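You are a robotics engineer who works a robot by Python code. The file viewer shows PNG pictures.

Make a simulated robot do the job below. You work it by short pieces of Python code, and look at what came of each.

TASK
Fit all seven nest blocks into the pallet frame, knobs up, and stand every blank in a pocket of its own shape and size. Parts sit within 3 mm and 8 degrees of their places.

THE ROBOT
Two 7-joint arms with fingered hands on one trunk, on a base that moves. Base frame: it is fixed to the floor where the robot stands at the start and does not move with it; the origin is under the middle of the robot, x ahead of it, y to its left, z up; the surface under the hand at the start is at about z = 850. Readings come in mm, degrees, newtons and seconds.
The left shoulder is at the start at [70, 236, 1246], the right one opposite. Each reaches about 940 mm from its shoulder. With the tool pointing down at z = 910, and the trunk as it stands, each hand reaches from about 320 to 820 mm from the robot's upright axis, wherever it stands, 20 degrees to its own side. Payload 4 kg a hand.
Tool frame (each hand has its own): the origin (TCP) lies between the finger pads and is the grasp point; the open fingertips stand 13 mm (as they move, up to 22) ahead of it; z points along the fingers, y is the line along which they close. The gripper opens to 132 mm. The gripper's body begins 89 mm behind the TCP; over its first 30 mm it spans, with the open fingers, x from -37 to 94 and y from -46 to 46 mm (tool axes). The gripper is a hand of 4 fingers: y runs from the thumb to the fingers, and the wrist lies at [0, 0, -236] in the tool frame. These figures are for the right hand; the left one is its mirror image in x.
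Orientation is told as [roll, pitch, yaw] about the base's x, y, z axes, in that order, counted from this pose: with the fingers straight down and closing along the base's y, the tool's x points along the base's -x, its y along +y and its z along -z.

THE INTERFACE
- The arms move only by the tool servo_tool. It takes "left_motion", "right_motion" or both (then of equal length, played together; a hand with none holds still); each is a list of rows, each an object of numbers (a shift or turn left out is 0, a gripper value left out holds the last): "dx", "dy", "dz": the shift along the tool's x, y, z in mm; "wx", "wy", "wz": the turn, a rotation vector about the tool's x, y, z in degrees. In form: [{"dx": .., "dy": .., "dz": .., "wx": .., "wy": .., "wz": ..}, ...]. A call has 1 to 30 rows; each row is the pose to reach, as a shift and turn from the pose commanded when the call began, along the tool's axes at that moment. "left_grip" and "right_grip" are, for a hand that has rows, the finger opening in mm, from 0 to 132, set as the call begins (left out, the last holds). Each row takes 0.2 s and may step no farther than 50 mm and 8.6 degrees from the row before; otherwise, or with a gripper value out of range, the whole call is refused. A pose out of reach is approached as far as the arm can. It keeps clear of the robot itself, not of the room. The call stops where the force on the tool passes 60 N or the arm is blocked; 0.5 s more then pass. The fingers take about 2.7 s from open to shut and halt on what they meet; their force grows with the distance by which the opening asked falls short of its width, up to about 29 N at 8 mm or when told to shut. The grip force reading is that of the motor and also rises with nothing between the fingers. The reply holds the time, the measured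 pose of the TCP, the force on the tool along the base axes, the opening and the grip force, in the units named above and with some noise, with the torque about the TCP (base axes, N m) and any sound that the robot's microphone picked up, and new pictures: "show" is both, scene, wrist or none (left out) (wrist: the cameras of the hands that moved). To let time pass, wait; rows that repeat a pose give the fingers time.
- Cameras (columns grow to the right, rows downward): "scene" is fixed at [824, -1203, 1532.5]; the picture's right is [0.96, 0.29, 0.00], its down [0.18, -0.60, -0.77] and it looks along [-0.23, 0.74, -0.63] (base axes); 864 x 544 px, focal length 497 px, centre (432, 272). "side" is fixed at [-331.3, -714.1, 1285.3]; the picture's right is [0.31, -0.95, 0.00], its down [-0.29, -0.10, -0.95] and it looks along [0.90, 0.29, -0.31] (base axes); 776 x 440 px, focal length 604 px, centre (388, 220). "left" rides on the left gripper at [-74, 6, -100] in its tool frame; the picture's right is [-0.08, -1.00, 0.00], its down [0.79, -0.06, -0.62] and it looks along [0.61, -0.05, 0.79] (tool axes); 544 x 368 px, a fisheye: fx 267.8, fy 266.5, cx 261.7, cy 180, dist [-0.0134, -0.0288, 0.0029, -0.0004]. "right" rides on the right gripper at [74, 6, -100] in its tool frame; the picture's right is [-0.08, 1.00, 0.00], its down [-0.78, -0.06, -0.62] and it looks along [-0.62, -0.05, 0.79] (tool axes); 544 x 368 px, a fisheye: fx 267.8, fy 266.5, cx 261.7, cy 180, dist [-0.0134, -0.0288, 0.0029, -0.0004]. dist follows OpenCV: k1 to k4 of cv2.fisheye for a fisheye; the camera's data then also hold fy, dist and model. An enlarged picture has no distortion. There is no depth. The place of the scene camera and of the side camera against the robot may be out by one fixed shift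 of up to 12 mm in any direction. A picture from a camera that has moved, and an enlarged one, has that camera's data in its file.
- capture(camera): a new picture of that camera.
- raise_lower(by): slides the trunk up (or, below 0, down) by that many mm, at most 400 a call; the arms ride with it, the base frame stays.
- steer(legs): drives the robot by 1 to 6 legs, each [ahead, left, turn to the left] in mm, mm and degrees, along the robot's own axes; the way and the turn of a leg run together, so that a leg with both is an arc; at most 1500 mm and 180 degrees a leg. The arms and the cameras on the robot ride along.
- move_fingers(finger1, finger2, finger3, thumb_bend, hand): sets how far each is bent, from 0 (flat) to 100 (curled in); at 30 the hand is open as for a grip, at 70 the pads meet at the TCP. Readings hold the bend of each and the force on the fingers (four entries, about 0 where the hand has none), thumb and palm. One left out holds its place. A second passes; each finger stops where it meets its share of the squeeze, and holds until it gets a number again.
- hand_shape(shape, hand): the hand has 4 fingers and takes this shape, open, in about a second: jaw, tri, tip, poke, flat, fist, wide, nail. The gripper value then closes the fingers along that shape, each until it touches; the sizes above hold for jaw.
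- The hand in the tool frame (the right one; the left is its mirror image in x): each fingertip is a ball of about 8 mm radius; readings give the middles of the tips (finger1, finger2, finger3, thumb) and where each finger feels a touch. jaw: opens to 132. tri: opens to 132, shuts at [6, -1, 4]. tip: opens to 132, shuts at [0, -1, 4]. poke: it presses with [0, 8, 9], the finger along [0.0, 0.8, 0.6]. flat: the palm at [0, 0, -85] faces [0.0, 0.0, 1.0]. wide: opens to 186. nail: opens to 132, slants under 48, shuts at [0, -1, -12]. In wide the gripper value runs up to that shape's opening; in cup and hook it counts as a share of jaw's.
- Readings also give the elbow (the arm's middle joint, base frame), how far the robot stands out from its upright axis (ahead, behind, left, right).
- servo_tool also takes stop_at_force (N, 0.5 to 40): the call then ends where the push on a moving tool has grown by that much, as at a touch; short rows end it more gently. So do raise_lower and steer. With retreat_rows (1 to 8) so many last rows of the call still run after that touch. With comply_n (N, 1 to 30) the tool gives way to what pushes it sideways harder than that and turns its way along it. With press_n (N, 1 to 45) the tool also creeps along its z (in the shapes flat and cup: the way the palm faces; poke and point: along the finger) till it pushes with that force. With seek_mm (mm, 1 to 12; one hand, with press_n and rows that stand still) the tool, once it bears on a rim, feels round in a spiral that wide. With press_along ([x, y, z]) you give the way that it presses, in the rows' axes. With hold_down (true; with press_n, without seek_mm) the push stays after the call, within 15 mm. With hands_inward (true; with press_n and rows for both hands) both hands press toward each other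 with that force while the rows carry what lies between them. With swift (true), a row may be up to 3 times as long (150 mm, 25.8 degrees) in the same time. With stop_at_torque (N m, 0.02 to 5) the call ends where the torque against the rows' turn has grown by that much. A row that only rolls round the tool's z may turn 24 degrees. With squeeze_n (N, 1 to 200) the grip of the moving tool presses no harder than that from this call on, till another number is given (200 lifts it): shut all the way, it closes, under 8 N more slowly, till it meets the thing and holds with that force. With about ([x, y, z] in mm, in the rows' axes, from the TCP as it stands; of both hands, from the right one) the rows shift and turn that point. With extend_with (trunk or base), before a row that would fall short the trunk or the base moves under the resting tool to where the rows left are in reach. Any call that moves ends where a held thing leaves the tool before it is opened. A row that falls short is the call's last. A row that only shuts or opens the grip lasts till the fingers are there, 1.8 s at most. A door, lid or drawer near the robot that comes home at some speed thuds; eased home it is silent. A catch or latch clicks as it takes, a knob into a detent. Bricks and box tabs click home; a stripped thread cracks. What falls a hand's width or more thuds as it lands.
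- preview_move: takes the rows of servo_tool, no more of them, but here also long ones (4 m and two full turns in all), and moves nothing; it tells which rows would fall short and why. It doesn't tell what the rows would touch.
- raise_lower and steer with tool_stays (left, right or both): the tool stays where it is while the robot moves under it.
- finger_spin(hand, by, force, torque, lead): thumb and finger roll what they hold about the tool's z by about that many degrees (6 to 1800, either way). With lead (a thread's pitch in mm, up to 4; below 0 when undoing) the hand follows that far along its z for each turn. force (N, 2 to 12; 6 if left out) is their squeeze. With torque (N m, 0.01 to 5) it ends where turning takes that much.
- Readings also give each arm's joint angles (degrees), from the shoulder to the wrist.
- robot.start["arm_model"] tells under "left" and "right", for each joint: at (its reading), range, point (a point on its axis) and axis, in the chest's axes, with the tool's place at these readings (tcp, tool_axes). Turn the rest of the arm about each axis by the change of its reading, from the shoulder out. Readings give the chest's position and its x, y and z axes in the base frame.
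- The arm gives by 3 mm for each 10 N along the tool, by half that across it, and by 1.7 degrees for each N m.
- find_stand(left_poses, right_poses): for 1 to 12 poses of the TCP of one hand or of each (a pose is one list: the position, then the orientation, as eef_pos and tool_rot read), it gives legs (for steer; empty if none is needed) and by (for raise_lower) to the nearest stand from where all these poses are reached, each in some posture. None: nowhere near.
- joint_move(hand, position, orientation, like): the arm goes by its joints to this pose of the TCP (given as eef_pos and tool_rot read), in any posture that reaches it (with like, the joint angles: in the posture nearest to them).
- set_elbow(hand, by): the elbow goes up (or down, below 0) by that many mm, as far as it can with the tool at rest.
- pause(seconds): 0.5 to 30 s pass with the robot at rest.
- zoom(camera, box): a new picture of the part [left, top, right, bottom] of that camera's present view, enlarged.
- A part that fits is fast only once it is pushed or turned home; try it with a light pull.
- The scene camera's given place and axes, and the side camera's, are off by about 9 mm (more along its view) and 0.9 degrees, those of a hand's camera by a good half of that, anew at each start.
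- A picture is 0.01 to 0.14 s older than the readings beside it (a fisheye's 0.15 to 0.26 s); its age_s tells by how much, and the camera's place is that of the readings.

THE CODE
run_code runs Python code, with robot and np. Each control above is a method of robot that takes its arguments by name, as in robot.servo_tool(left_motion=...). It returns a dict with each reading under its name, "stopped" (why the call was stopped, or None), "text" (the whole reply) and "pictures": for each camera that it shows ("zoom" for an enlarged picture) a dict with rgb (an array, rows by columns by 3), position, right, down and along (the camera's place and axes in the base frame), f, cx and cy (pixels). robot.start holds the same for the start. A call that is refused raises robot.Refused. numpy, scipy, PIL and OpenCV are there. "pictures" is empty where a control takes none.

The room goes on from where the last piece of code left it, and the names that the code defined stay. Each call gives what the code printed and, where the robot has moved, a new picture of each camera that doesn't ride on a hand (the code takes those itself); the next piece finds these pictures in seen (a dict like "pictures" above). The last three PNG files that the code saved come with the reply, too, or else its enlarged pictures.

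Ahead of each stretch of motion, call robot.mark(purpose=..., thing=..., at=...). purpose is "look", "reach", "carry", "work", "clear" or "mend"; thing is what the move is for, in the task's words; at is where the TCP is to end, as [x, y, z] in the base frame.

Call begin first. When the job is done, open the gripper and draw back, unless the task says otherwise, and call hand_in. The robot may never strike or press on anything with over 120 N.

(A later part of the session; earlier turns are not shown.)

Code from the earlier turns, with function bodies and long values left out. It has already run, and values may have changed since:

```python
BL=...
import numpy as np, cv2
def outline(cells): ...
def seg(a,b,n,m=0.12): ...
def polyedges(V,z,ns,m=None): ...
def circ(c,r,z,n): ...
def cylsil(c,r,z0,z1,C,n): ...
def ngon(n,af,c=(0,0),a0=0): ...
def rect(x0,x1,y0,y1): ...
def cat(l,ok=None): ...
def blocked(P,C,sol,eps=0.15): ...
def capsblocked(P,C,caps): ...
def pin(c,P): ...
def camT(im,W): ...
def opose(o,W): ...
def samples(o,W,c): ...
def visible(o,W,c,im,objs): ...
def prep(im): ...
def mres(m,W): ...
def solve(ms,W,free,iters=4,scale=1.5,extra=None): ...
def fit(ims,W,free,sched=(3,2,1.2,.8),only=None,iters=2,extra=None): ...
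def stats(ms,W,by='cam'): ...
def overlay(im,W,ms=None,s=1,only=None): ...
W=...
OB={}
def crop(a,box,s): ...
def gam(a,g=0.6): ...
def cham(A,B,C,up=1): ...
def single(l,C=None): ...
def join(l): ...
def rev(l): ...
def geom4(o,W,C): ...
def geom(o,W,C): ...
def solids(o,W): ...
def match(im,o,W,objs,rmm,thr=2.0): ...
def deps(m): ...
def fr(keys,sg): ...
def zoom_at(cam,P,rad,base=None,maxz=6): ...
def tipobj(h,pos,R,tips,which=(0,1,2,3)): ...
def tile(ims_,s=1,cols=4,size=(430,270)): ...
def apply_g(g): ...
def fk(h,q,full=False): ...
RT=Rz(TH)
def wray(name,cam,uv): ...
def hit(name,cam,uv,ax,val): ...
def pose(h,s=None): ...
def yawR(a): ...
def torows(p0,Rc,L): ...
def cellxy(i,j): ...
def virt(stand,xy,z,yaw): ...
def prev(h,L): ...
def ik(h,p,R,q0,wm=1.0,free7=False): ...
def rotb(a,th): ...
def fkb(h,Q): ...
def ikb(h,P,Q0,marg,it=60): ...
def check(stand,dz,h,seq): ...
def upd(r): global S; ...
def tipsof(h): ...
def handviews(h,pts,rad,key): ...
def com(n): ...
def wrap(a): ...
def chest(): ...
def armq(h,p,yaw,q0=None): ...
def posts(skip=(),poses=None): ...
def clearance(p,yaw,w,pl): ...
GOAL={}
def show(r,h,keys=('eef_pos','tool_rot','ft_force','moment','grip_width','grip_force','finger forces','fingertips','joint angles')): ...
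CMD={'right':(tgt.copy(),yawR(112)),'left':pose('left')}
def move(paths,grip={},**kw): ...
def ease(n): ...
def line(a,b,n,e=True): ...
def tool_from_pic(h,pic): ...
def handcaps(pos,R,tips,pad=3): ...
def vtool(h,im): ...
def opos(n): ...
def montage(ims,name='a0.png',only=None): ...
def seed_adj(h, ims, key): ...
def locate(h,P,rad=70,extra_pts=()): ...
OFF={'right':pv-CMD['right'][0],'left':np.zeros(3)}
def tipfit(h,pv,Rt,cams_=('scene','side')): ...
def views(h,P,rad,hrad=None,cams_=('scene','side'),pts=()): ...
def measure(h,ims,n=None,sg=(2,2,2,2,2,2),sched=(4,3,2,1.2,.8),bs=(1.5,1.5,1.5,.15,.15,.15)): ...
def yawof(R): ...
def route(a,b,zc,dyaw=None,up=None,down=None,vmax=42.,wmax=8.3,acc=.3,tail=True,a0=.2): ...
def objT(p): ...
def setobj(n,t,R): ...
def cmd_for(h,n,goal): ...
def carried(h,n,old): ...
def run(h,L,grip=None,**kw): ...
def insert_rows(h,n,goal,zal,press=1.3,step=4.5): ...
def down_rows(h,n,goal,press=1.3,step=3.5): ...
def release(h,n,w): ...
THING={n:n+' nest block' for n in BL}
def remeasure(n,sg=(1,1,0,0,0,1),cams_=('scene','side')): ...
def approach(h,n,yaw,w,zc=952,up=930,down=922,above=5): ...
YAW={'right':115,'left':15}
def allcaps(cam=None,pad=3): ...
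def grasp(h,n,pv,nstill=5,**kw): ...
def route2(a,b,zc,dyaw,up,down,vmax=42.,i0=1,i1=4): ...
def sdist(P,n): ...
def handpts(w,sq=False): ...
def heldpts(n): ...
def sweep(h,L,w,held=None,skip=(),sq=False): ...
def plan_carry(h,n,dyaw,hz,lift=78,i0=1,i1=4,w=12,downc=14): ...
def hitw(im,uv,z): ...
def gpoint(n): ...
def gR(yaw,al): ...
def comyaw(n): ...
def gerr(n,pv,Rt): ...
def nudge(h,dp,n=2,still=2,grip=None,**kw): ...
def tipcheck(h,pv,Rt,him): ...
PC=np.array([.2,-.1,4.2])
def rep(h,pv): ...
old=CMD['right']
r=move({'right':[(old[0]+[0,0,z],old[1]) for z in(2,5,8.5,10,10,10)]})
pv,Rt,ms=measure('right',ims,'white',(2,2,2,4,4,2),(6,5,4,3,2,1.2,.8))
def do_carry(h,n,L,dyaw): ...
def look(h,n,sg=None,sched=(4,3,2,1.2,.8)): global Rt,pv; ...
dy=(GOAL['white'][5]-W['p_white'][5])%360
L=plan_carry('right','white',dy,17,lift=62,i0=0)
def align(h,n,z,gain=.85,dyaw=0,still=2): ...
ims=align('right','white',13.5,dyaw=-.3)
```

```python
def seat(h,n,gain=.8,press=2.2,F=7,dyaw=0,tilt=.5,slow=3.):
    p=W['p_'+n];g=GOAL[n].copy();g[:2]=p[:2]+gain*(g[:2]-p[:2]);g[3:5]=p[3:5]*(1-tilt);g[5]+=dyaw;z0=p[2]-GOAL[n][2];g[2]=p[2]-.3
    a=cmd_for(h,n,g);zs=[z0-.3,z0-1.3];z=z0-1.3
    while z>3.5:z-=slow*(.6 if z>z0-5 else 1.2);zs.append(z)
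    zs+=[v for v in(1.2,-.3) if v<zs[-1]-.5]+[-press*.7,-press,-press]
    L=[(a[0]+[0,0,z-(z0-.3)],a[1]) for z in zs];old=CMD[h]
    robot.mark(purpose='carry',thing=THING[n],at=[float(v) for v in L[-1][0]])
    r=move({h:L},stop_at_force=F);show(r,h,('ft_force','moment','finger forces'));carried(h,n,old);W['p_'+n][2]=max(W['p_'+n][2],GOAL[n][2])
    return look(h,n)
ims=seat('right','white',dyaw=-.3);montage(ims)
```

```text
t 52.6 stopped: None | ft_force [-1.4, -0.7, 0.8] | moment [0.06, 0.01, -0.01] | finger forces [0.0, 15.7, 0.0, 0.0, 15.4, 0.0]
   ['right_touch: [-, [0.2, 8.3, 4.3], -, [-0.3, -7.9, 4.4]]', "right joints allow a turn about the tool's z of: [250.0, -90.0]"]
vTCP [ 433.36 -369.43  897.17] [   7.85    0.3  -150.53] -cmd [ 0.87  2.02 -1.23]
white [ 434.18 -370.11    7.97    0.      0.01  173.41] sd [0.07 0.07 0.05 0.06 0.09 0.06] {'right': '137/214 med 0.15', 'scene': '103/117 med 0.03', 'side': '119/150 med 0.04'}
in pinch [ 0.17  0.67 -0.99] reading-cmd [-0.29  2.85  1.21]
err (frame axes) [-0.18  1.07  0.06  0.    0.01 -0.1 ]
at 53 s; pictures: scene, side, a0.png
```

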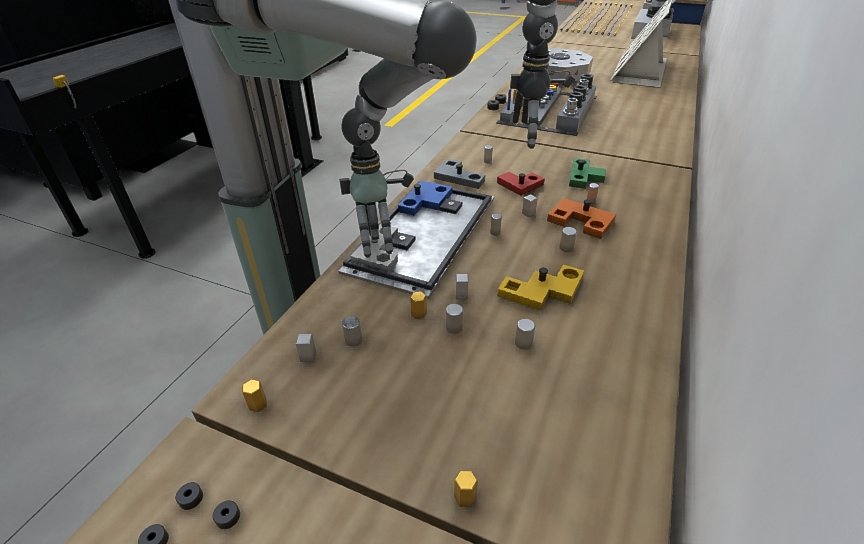

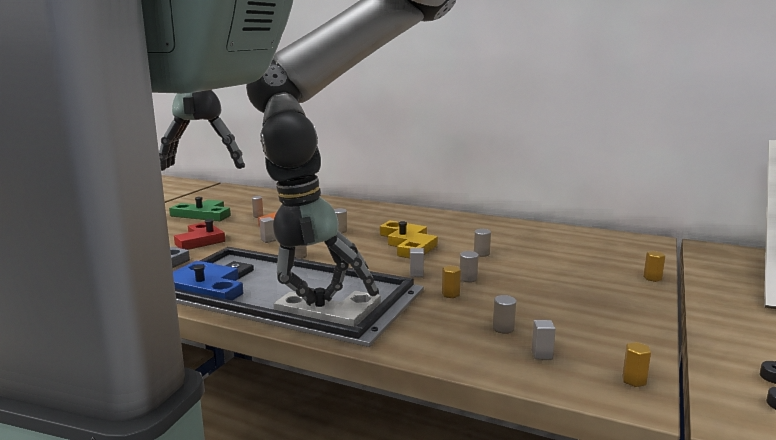

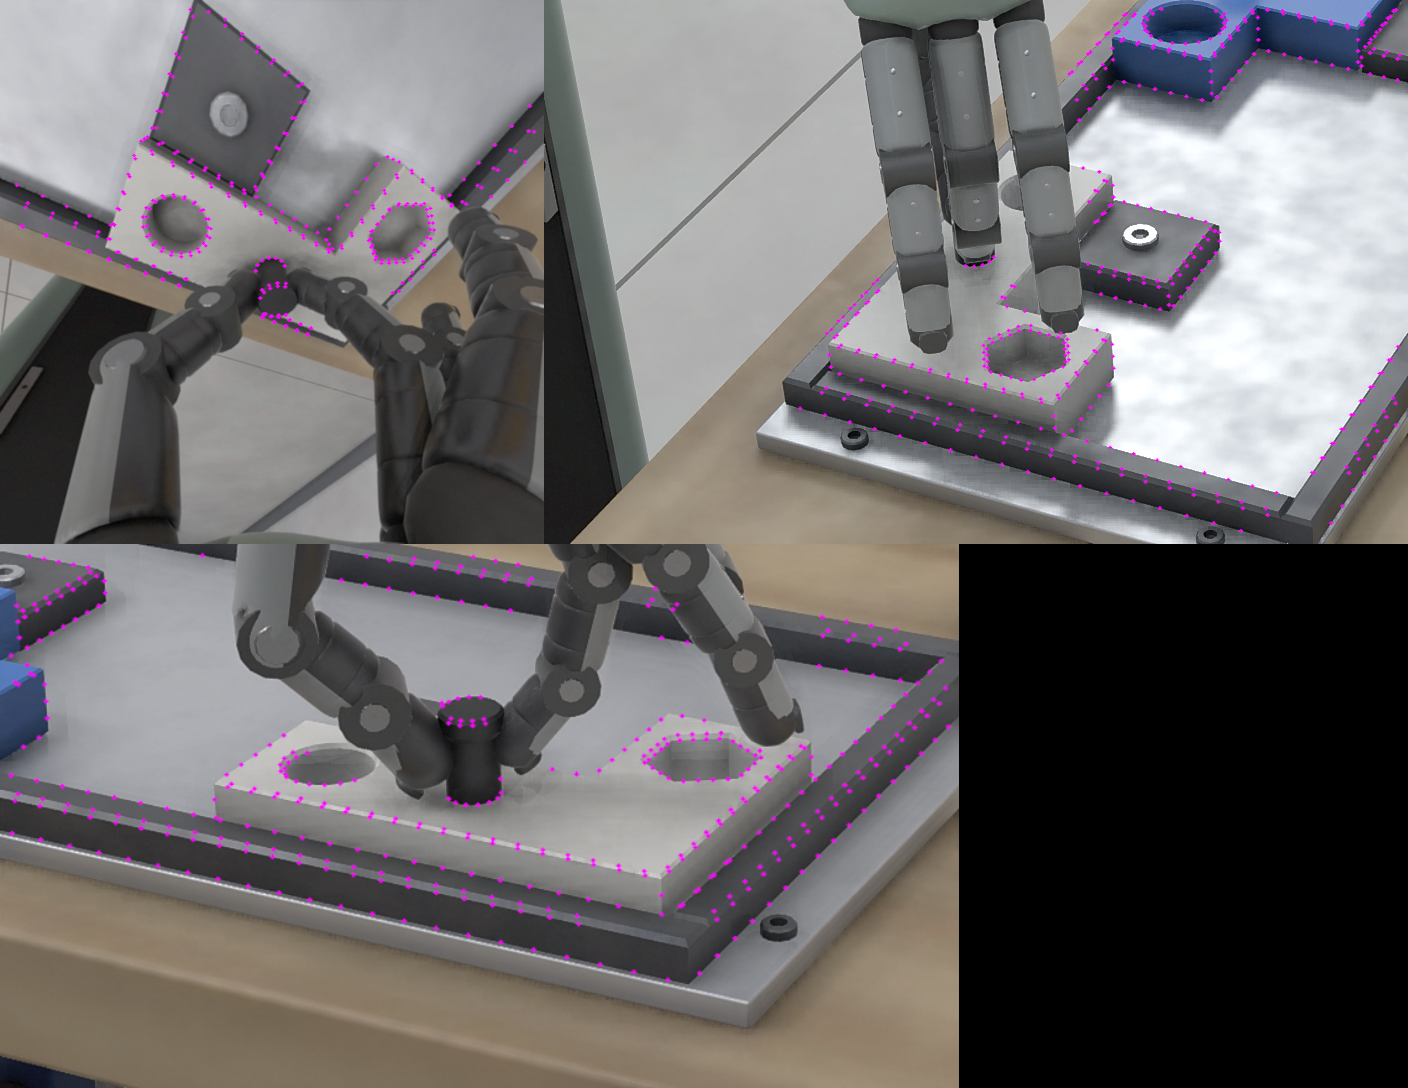

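```python
def slide(h,n,du,dv,dyaw=0,dz=0):
    g=W['p_'+n].copy();g[:2]+=(RT@[du,dv,0])[:2];g[5]+=dyaw;g[2]+=dz;b=cmd_for(h,n,g);old=CMD[h]
    robot.mark(purpose='work',thing=THING[n],at=[float(v) for v in b[0]])
    r=move({h:line(old,b,2,False)+[b,b]},stop_at_force=7);show(r,h,('ft_force',));W['p_'+n][:2]=(g[:2]+W['p_'+n][:2])/2
    return look(h,n,sched=(2,1.5,1.2,.8))
ims=slide('right','white',0,-1.8)
```

```text
t 53.6 stopped: None | ft_force [0.0, 1.3, 1.2]
   ['right_touch: [-, [-0.4, 7.4, 3.9], -, [-0.3, -7.3, 3.6]]', "right joints allow a turn about the tool's z of: [250.0, -90.0]"]
vTCP [ 433.58 -369.41  897.08] [   7.84    0.36 -150.58] -cmd [ 1.29  3.82 -1.31]
white [ 434.45 -369.98    7.98    0.01    0.01  173.44] sd [0.07 0.07 0.05 0.06 0.09 0.06] {'right': '140/214 med 0.16', 'scene': '102/116 med 0.04', 'side': '117/149 med 0.04'}
in pinch [ 0.26  0.61 -1.09] reading-cmd [0.01 4.54 1.11]
err (frame axes) [ 0.07  1.22  0.07  0.01  0.01 -0.07]
at 54 s; pictures: scene, side, 335_zoom.png, 337_zoom.png, 339_zoom.png
```

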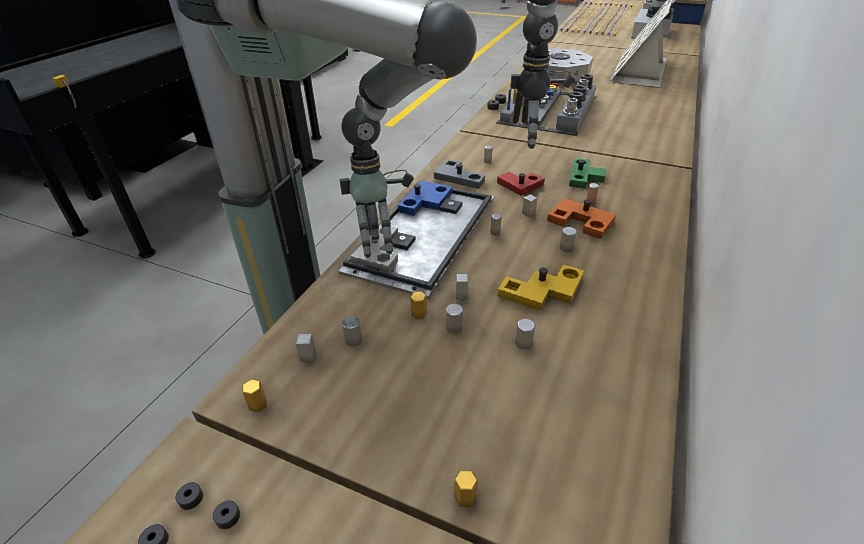

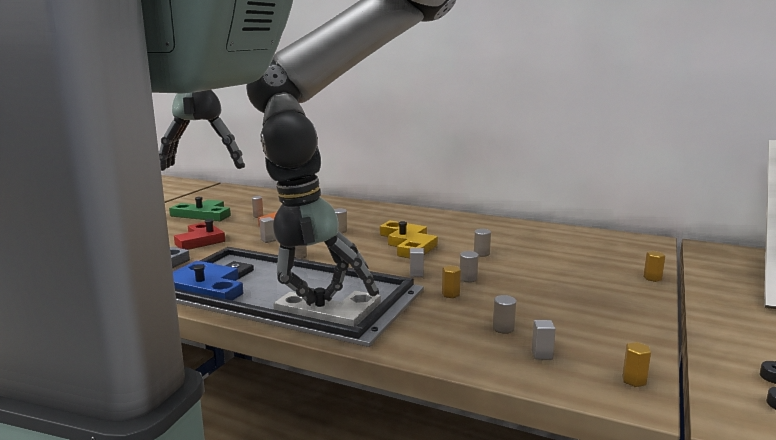

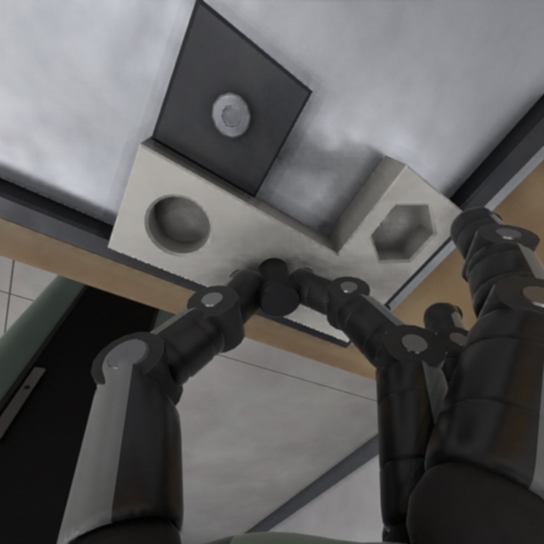

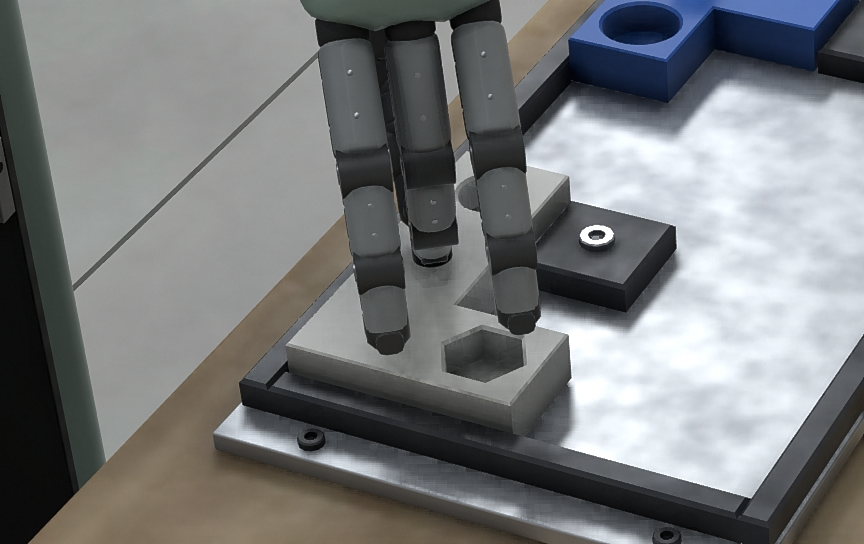

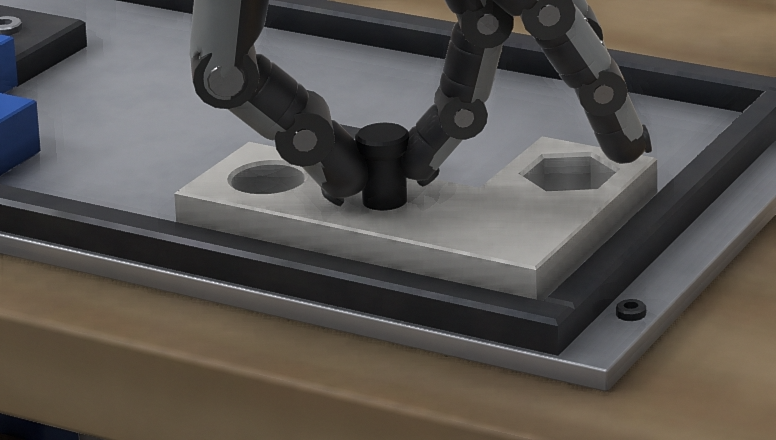

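```python
ims=slide('right','white',0,-2.8,dz=.6);montage(ims[1:2])
```

```text
t 54.6 stopped: None | ft_force [0.4, 5.4, 0.4]
   ['right_touch: [-, [-0.3, 7.3, 4.3], -, [0.5, -8.1, 4.7]]', "right joints allow a turn about the tool's z of: [250.0, -90.0]"]
vTCP [ 432.95 -371.64  897.17] [   7.69    0.41 -150.57] -cmd [ 0.98  4.38 -1.82]
white [ 433.84 -371.8     7.97    0.02    0.01  173.53] sd [0.08 0.07 0.05 0.06 0.09 0.06] {'right': '139/217 med 0.16', 'scene': '92/106 med 0.04', 'side': '122/150 med 0.04'}
in pinch [ 0.48  0.27 -1.04] reading-cmd [ 1.13  3.92 -1.59]
err (frame axes) [-0.33 -0.65  0.06  0.02  0.01  0.02]
at 55 s; pictures: scene, side, a0.png
```

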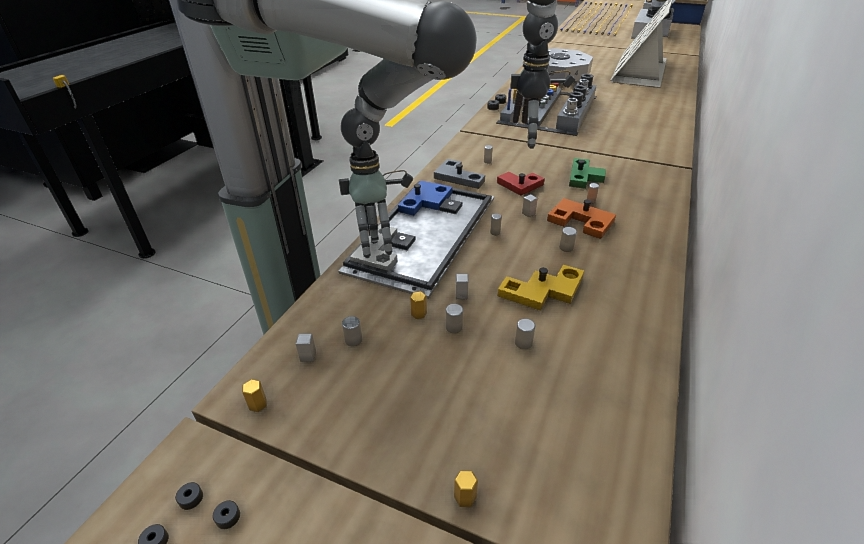

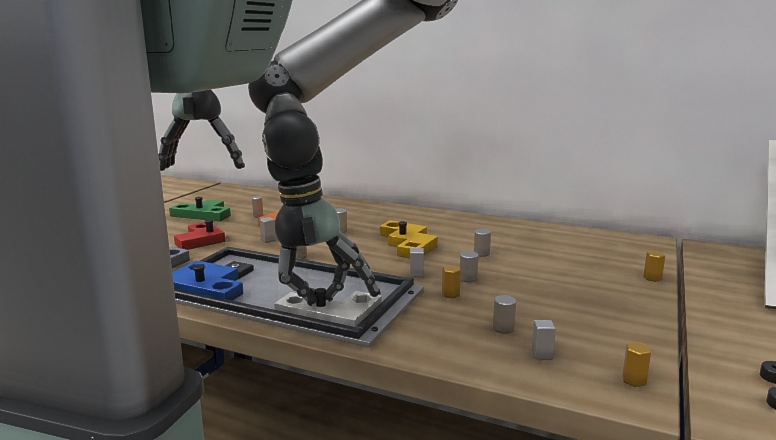

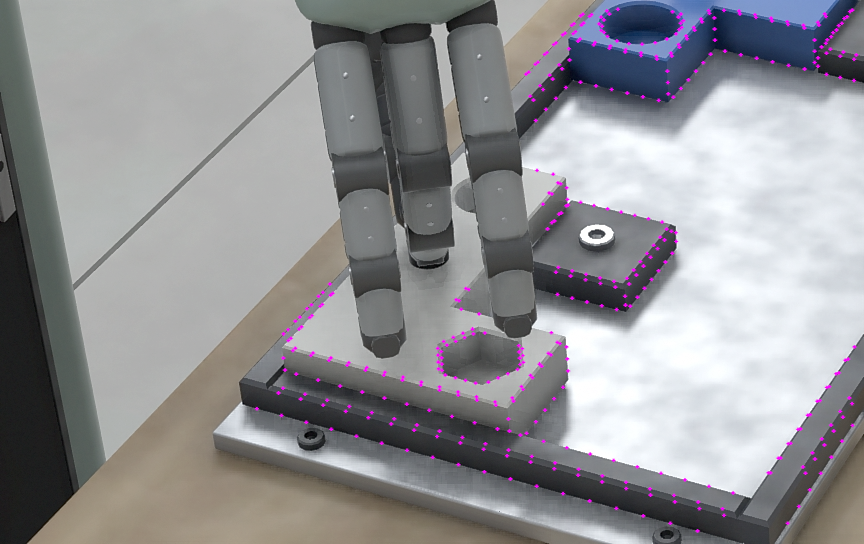

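```python
def release(h,n,w,dp=(0,0,0)):
    robot.mark(purpose='clear',thing=THING[n],at=[float(v) for v in CMD[h][0]+[0,0,40]])
    b=(CMD[h][0]+dp,CMD[h][1]);r=move({h:[b] if not np.any(dp) else [b]*4},{h:w});show(r,h,('ft_force','grip_width','finger forces','fingertips'))
    if r[h+'_grip_width']<w-5:r=upd(robot.pause(seconds=.5));show(r,h,('ft_force','grip_width','finger forces','fingertips'))
    return r
def plan_app(h,n,yaw,al,w,above=1.5,zc=955,up=932,down=924,i0=3,i1=4,off=None):
    Rg=gR(yaw,al);o=np.array([.8,1.0,-1.2]) if h=='right' else OFFL
    b=(gpoint(n)-Rg@PC+[0,0,above]-(o if off is None else off),Rg);d=yaw-YAW[h]
    L=route2(CMD[h],b,zc,d,up,down,i0=i0,i1=i1);print('rows',len(L),'turn',round(d),sweep(h,L,w),prev(h,L[:30]).split('\n')[0]);return L
def do_app(h,n,L,yaw,w):
    global pv,Rt
    robot.mark(purpose='reach',thing=THING[n],at=[float(v) for v in L[-1][0]])
    r=run(h,L,w);YAW[h]=yaw;show(r,h,('eef_pos','ft_force','grip_width','joint angles'))
    if r['stopped']:raise RuntimeError(r['stopped'])
    pv,Rt,ims=locate(h,opos(n)+[0,0,25],75);print('in pinch',gerr(n,pv,Rt));return ims
OFFL=np.zeros(3)
r=release('right','white',32,(0,1.5,0))
yaw=comyaw('yellow')+180;print(yaw,YAW);L=plan_app('right','yellow',yaw,4,32,i0=2,i1=4)
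```

```text
t 55.9 stopped: None | ft_force [0.3, -0.3, 0.7] | grip_width 32.5 | finger forces [0.1, 0.0, 0.0, 0.0, 0.0, 0.1] | fingertips [[22.8, 93.6, -6.3], [-0.7, 23.0, 5.2], [-23.3, 96.8, -7.0], [-0.2, -25.6, 3.0]]
   ["right joints allow a turn about the tool's z of: [250.0, -90.0]"]
29.61483323872696 {'right': np.float64(212.04151708347854), 'left': 15}
rows 29 turn -182 [(4.4, 'white', 'hand', 0), (5.9, 'yellow', 'hand', 25), (15.5, 'frame', 'hand', 0)] every row is in reach
at 56 s; pictures: scene, side
```

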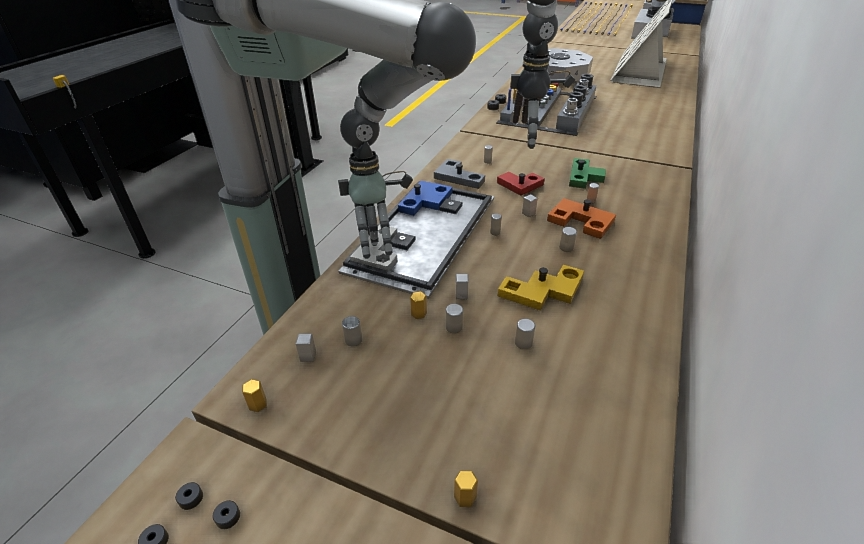

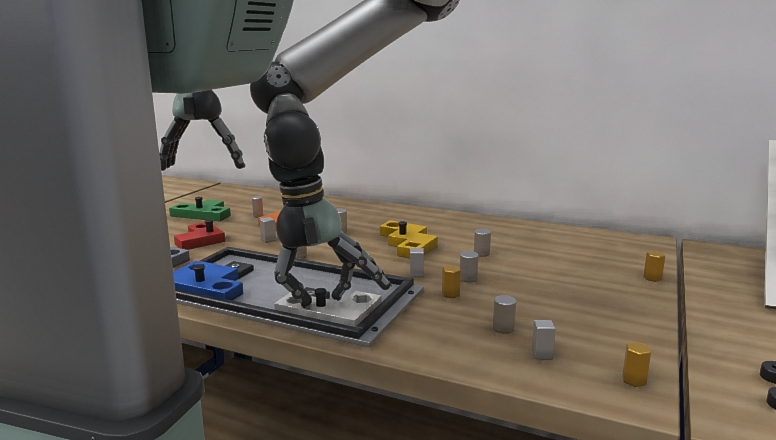

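```python
ims=do_app('right','yellow',L,yaw,None)
W['p_white'][2:5]=[W['frm'][3],0,0];l=remeasure('white');l2=remeasure('blue');montage(ims+l[:1])
```

```text
t 61.8 stopped: None | eef_pos [810.2, -387.7, 892.9] | ft_force [0.3, -0.3, 0.2] | grip_width 33.3 | joint angles [76.9, 15.3, -106.1, 57.4, -65.6, 3.2, 14.2]
   ["right joints allow a turn about the tool's z of: [180.0, -210.0]"]
visual TCP [ 810.56 -388.42  891.28] [ 3.93 -0.14 29.58] minus cmd [ 1.68  2.37 -1.72] {'right': '179/238 med 0.11'}
in pinch [ 1.46 -0.82  0.92]
white now [ 433.86 -371.77    7.91    0.      0.    173.53] vs goal [-0.38 -0.59  0.    0.    0.    0.01] {'scene': '209/241 med 0.04', 'side': '151/208 med 0.05'}
blue now [ 459.89 -143.36    7.91    0.      0.     -6.77] vs goal [-0.33 -0.7   0.    0.    0.   -0.28] {'scene': '236/257 med 0.06', 'side': '91/110 med 0.05'}
at 62 s; pictures: scene, side, a0.png
```

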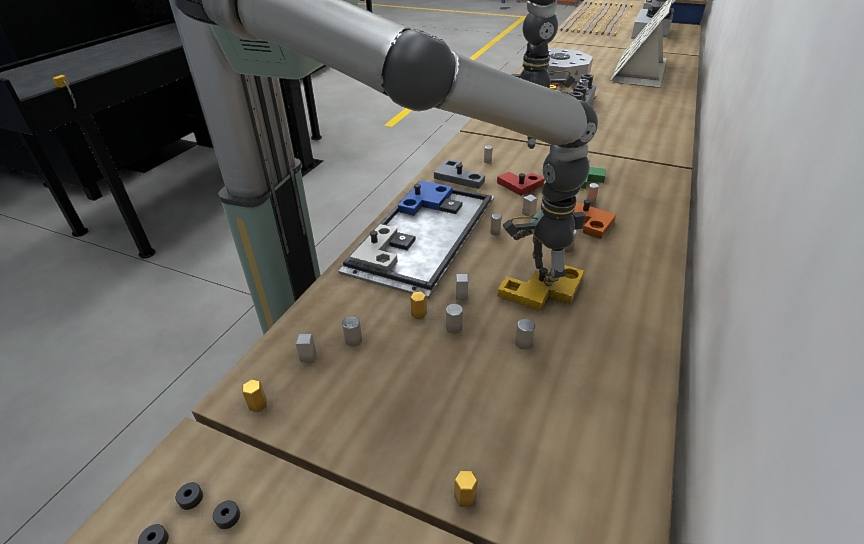

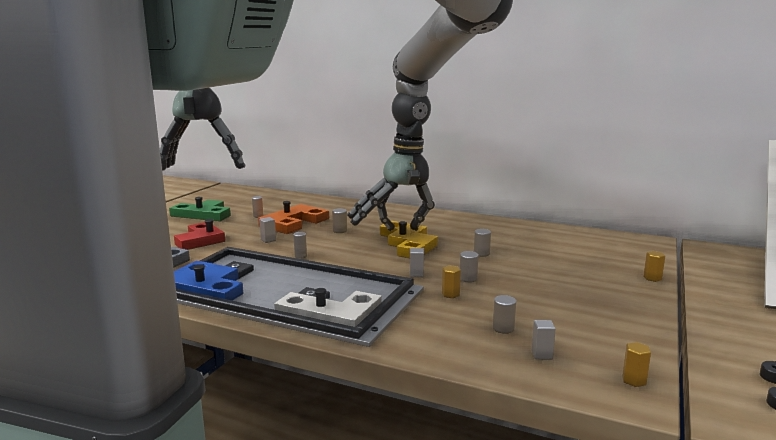

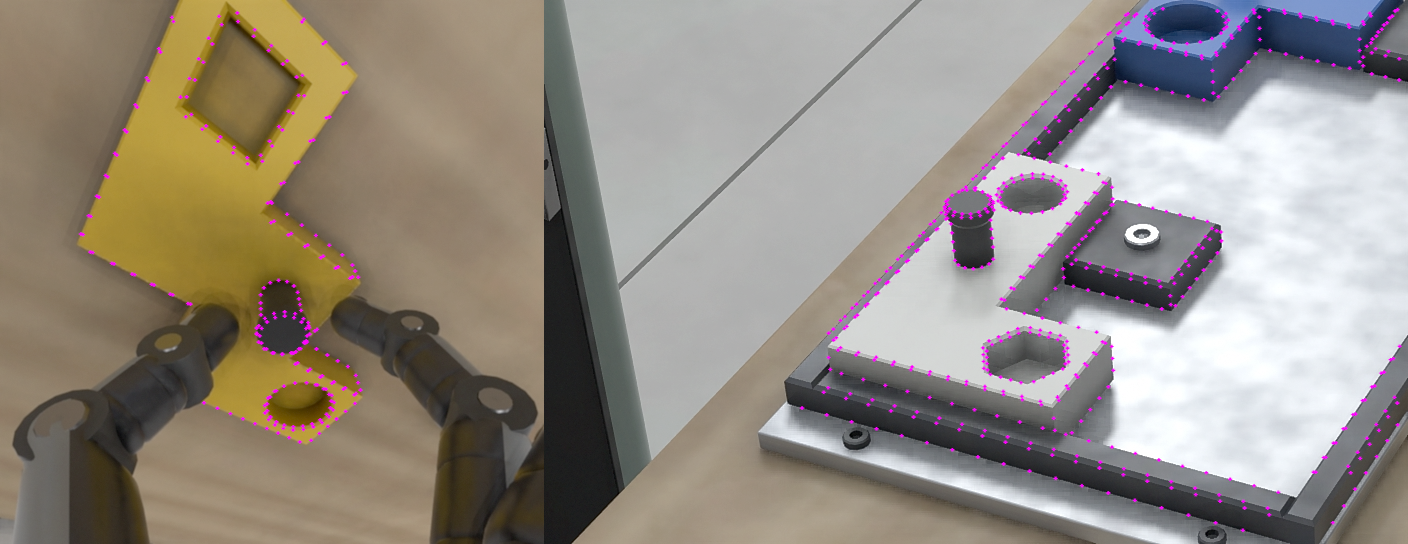

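```python
def centre(h,n,tol=.5,toly=2.,tolz=2.,maxit=3):
    global pv,Rt
    for it in range(maxit):
        e=gerr(n,pv,Rt)
        if abs(e[0])<=tol and abs(e[1])<=toly and abs(e[2])<=tolz:return True
        robot.mark(purpose='reach',thing=THING[n],at=[float(v) for v in gpoint(n)])
        r=nudge(h,Rt@(e*[.75,.7,.8]),1,2)
        pv,Rt,ims=locate(h,opos(n)+[0,0,25],75);print('in pinch',gerr(n,pv,Rt))
    return abs(gerr(n,pv,Rt)[0])<=tol
def close(h,n,N=16):
    robot.mark(purpose='reach',thing=THING[n],at=[float(v) for v in gpoint(n)])
    r=move({h:[CMD[h]]},{h:0},squeeze_n=N);show(r,h,('ft_force','grip_width','grip_force','finger forces','fingertips'))
    if r[h+'_grip_force']<N*.7:r=upd(robot.pause(seconds=.5));show(r,h,('ft_force','grip_width','grip_force','finger forces','fingertips'))
    return look(h,n,sg=(2,2,1,1,1,2 if n in BL or OB[n]['t'] in 'QH' else 0))
if centre('right','yellow'):
    ims=close('right','yellow');montage(ims)
```

```text
visual TCP [ 810.58 -389.63  891.52] [ 3.9  -0.15 29.56] minus cmd [ 2.4   2.16 -0.69] {'right': '174/236 med 0.11'}
in pinch [0.88 0.22 1.24]
visual TCP [ 808.75 -389.8   890.61] [ 3.93 -0.15 29.59] minus cmd [ 1.25  2.12 -0.62] {'right': '180/236 med 0.10'}
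in pinch [-0.79 -0.47  0.29]
visual TCP [ 809.64 -390.34  890.59] [ 3.96 -0.18 29.57] minus cmd [ 1.47  1.56 -0.39] {'right': '178/235 med 0.09'}
in pinch [-0.29  0.44  0.33]
t 66.6 stopped: None | ft_force [0.7, 0.1, 0.3] | grip_width 10.5 | grip_force 15.9 | finger forces [0.0, 14.2, 0.0, 0.1, 14.4, 0.0] | fingertips [[23.1, 85.0, 0.0], [-0.1, 10.8, 5.2], [-22.9, 83.6, 2.1], [0.7, -15.2, 2.6]]
   ['right_touch: [-, [-0.2, 6.1, 4.1], -, [-0.4, -8.8, 1.6]]', "right joints allow a turn about the tool's z of: [180.0, -210.0]"]
vTCP [ 808.65 -390.29  889.92] [ 4.02 -0.16 29.57] -cmd [ 0.47  1.61 -1.06]
yellow [ 809.02 -390.94    0.05    0.01    0.     -9.74] sd [0.05 0.08 0.05 0.07 0.06 0.05] {'right': '152/205 med 0.10', 'scene': '192/235 med 0.06', 'side': '137/166 med 0.05'}
in pinch [-0.2  -0.92 -0.49] reading-cmd [0.33 0.2  0.72]
err (frame axes) [ 328.62 -115.27   -7.86    0.01    0.    176.75]
at 67 s; pictures: scene, side, a0.png
```

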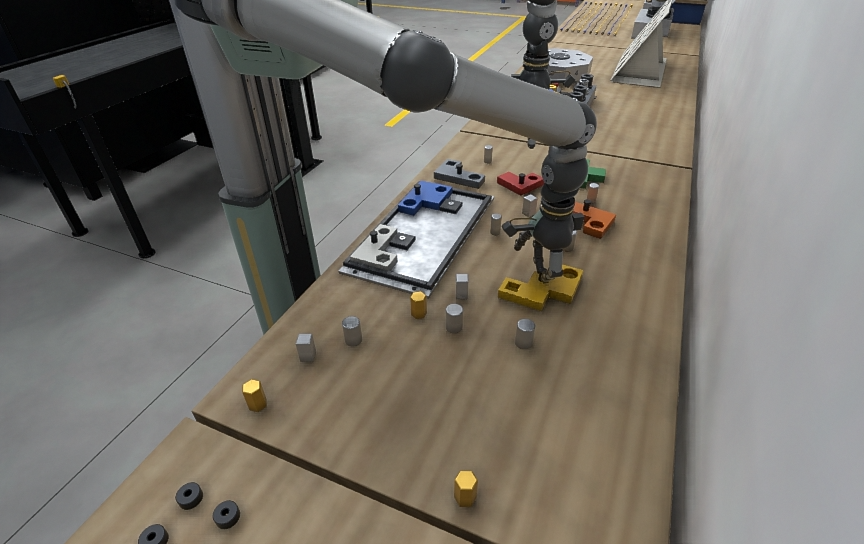

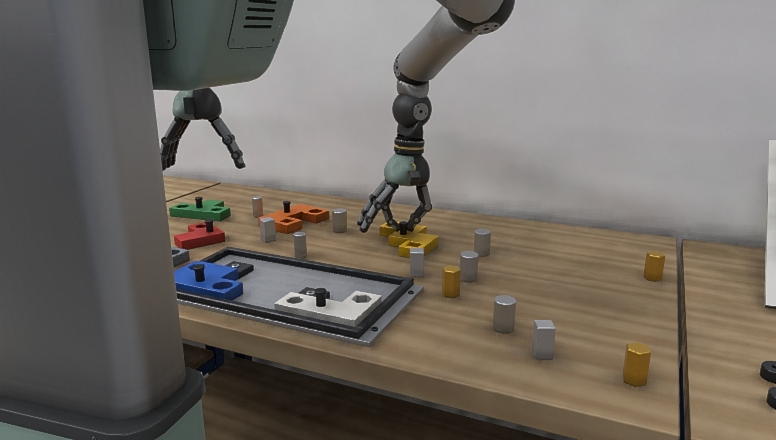

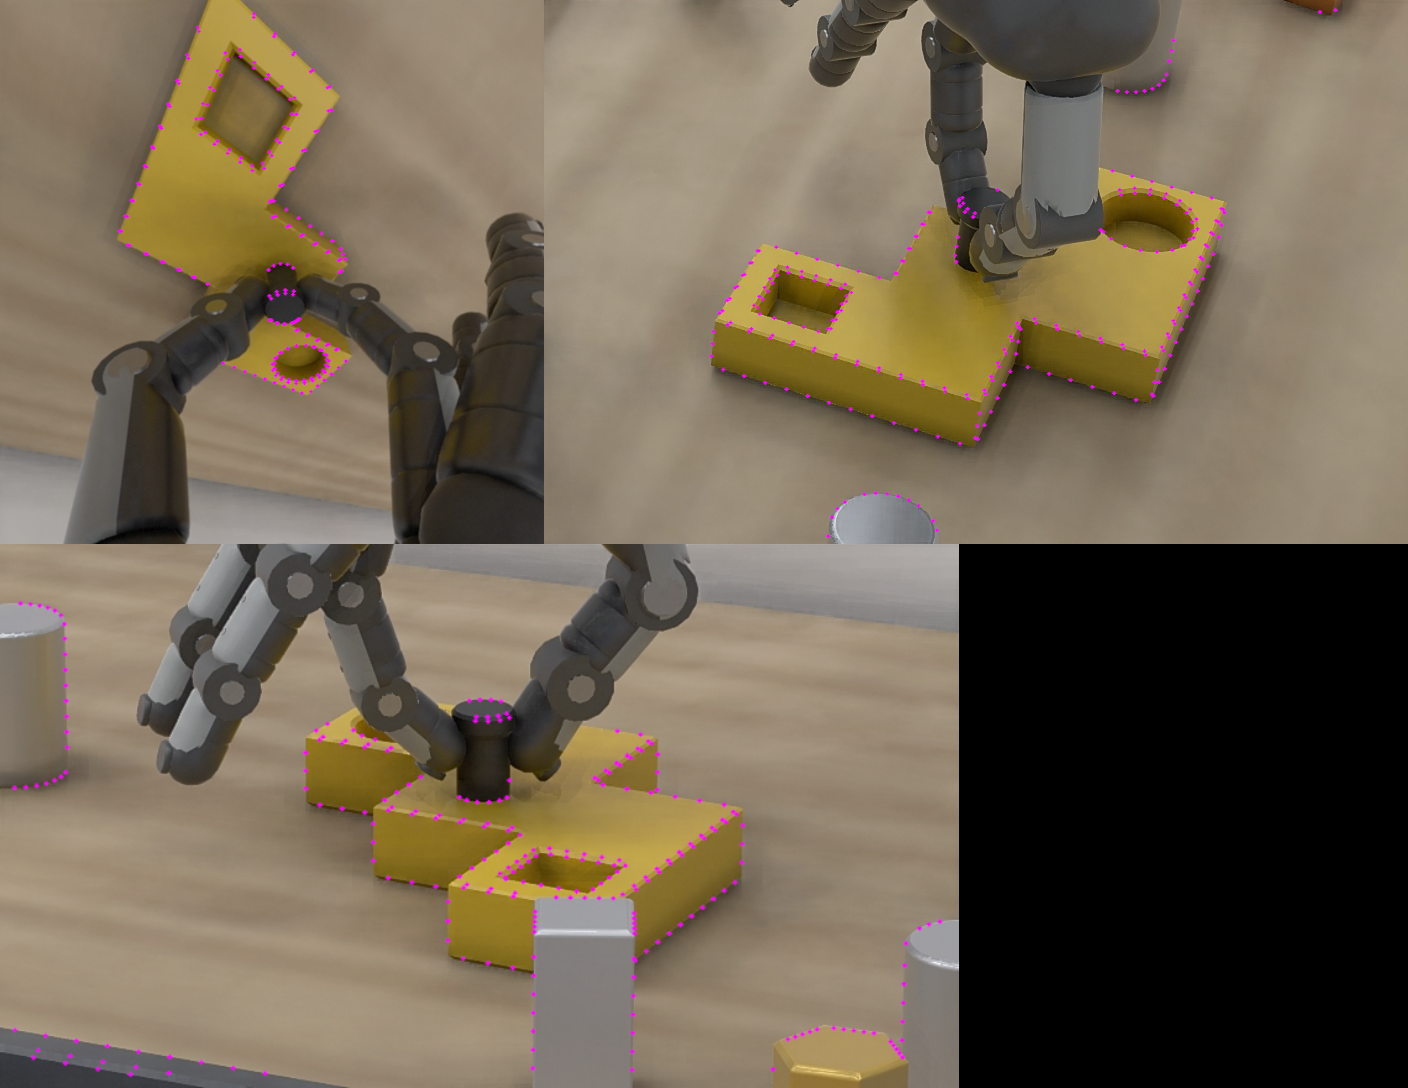

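```python
NOM={n:GOAL[n].copy() for n in BL};PLACED=['blue','white']
def best_goal(n,lim=.9):
    o=OB[n];V=o['out'][0]*46+o['out'][1]*W['blk'][1];Pl=cat(polyedges(V,5,12,0.02))[0];res=[]
    for du in np.arange(-lim,lim+.01,.15):
        for dv in np.arange(-lim,lim+.01,.15):
            g=NOM[n].copy();g[:2]+=(RT@[du,dv,0])[:2];t,R=objT(g);P=Pl@R.T+t
            d=np.min([sdist(P,m) for m in PLACED+['frame']],0);res.append((-np.log(np.mean(np.exp(-d/.25)))*.25-.25*(du*du+dv*dv),d.min(),du,dv,g))
    b=max(res,key=lambda x:x[0]);print(n,'goal offset',round(b[2],2),round(b[3],2),'min gap',round(b[1],2));GOAL[n]=b[4]
best_goal('yellow')
def plan_carry(h,n,dyaw,hz,lift=78,i0=2,i1=4,w=10,downc=14,soft=True):
    hov=GOAL[n]+[0,0,hz,0,0,0];b=cmd_for(h,n,hov);zc=CMD[h][0][2]+lift
    a=CMD[h];pre=[(a[0]+[0,0,3],a[1])] if soft else []
    L=pre+route2(pre[-1] if pre else a,b,zc,dyaw,zc-18,b[0][2]+downc,i0=i0-len(pre),i1=i1)
    print('rows',len(L),'turn',round(dyaw),sweep(h,L,w,n,sq=True),prev(h,L[:30]).split('\n')[0]);return L
dy=(GOAL['yellow'][5]-W['p_yellow'][5])%360
L=plan_carry('right','yellow',dy,26.5,lift=82,downc=22);print(np.round([[*p,yawof(R)] for p,R in L],1)[[0,1,2,3,4,5,-8,-7,-6,-5,-4,-3,-1]])
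```

```text
yellow goal offset 0.15 -0.75 min gap 0.35
rows 29 turn 183 [(4.7, 'blue', 'held', 27), (4.8, 'white', 'held', 27), (14.7, 'frame', 'held', 27), (38.0, 'c3', 'held', 14)] every row is in reach
[[ 808.2 -391.9  894.    29.6]
 [ 808.2 -391.9  901.8   29.6]
 [ 808.2 -391.9  919.3   33.8]
 [ 808.2 -391.9  938.8   42.1]
 [ 807.8 -391.7  958.2   50.4]
 [ 794.7 -385.3  969.8   58.8]
 [ 515.2 -248.2  970.2 -168. ]
 [ 500.3 -240.9  960.7 -159.6]
 [ 496.4 -239.   944.9 -151.3]
 [ 496.4 -239.   934.2 -147.1]
 [ 496.4 -239.   928.3 -147.1]
 [ 496.4 -239.   925.9 -147.1]
 [ 496.4 -239.   925.3 -147.1]]
at 67 s; pictures: scene, side
```

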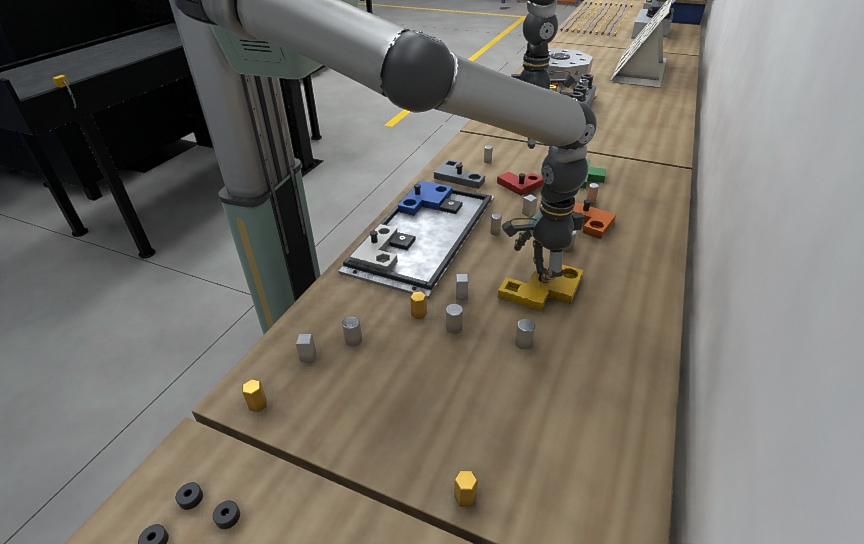

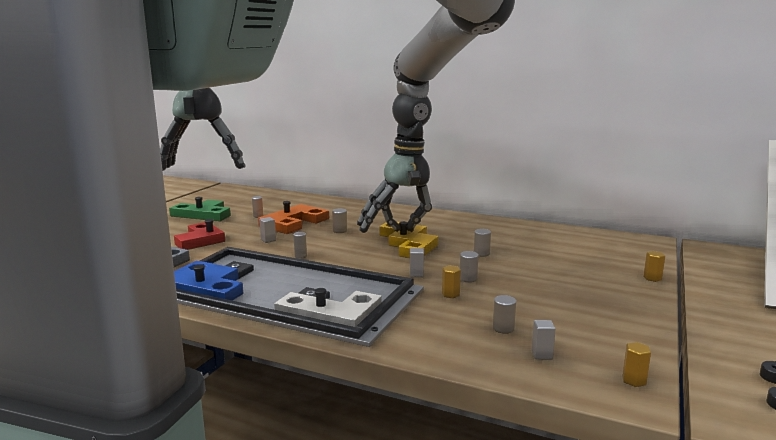

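```python
GOAL['yellow'][:2]=NOM['yellow'][:2]+(RT@[.1,-.55,0])[:2]
L=plan_carry('right','yellow',dy,28.5,lift=82,downc=22)
ims=do_carry('right','yellow',L,dy);montage(ims)
```

```text
rows 29 turn 183 [(6.7, 'blue', 'held', 27), (6.8, 'white', 'held', 27), (16.7, 'frame', 'held', 27), (37.9, 'c3', 'held', 14)] every row is in reach
t 73.1 stopped: None | eef_pos [497.2, -237.6, 925.8] | tool_rot [4.3, 0.1, -147.4] | ft_force [-0.7, 0.3, -1.8] | grip_width 10.1 | finger forces [0.0, 13.0, 0.0, 0.0, 13.9, 0.0] | fingertips [[22.7, 77.1, 3.7], [-0.2, 11.9, 4.7], [-23.1, 77.9, 3.5], [0.7, -15.2, 2.6]] | joint angles [89.6, -8.5, -122.9, 114.0, -64.1, -13.8, -92.6]
   ['right_touch: [-, [0.0, 7.6, 3.7], -, [-0.5, -8.3, 2.0]]', "right joints allow a turn about the tool's z of: [270.0, -80.0]"]
vTCP [ 497.06 -237.26  924.77] [   4.1     0.03 -147.42] -cmd [ 0.69  1.56 -2.57]
yellow [ 496.41 -236.54   34.61    0.66    0.39  174.22] sd [0.06 0.08 0.05 0.07 0.07 0.05] {'right': '137/206 med 0.15', 'scene': '162/189 med 0.07', 'side': '147/177 med 0.05'}
in pinch [-0.38 -0.66 -0.18] reading-cmd [ 0.83  1.22 -1.54]
err (frame axes) [ 0.46  3.36 26.7   0.66  0.39  0.71]
at 73 s; pictures: scene, side, a0.png
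```

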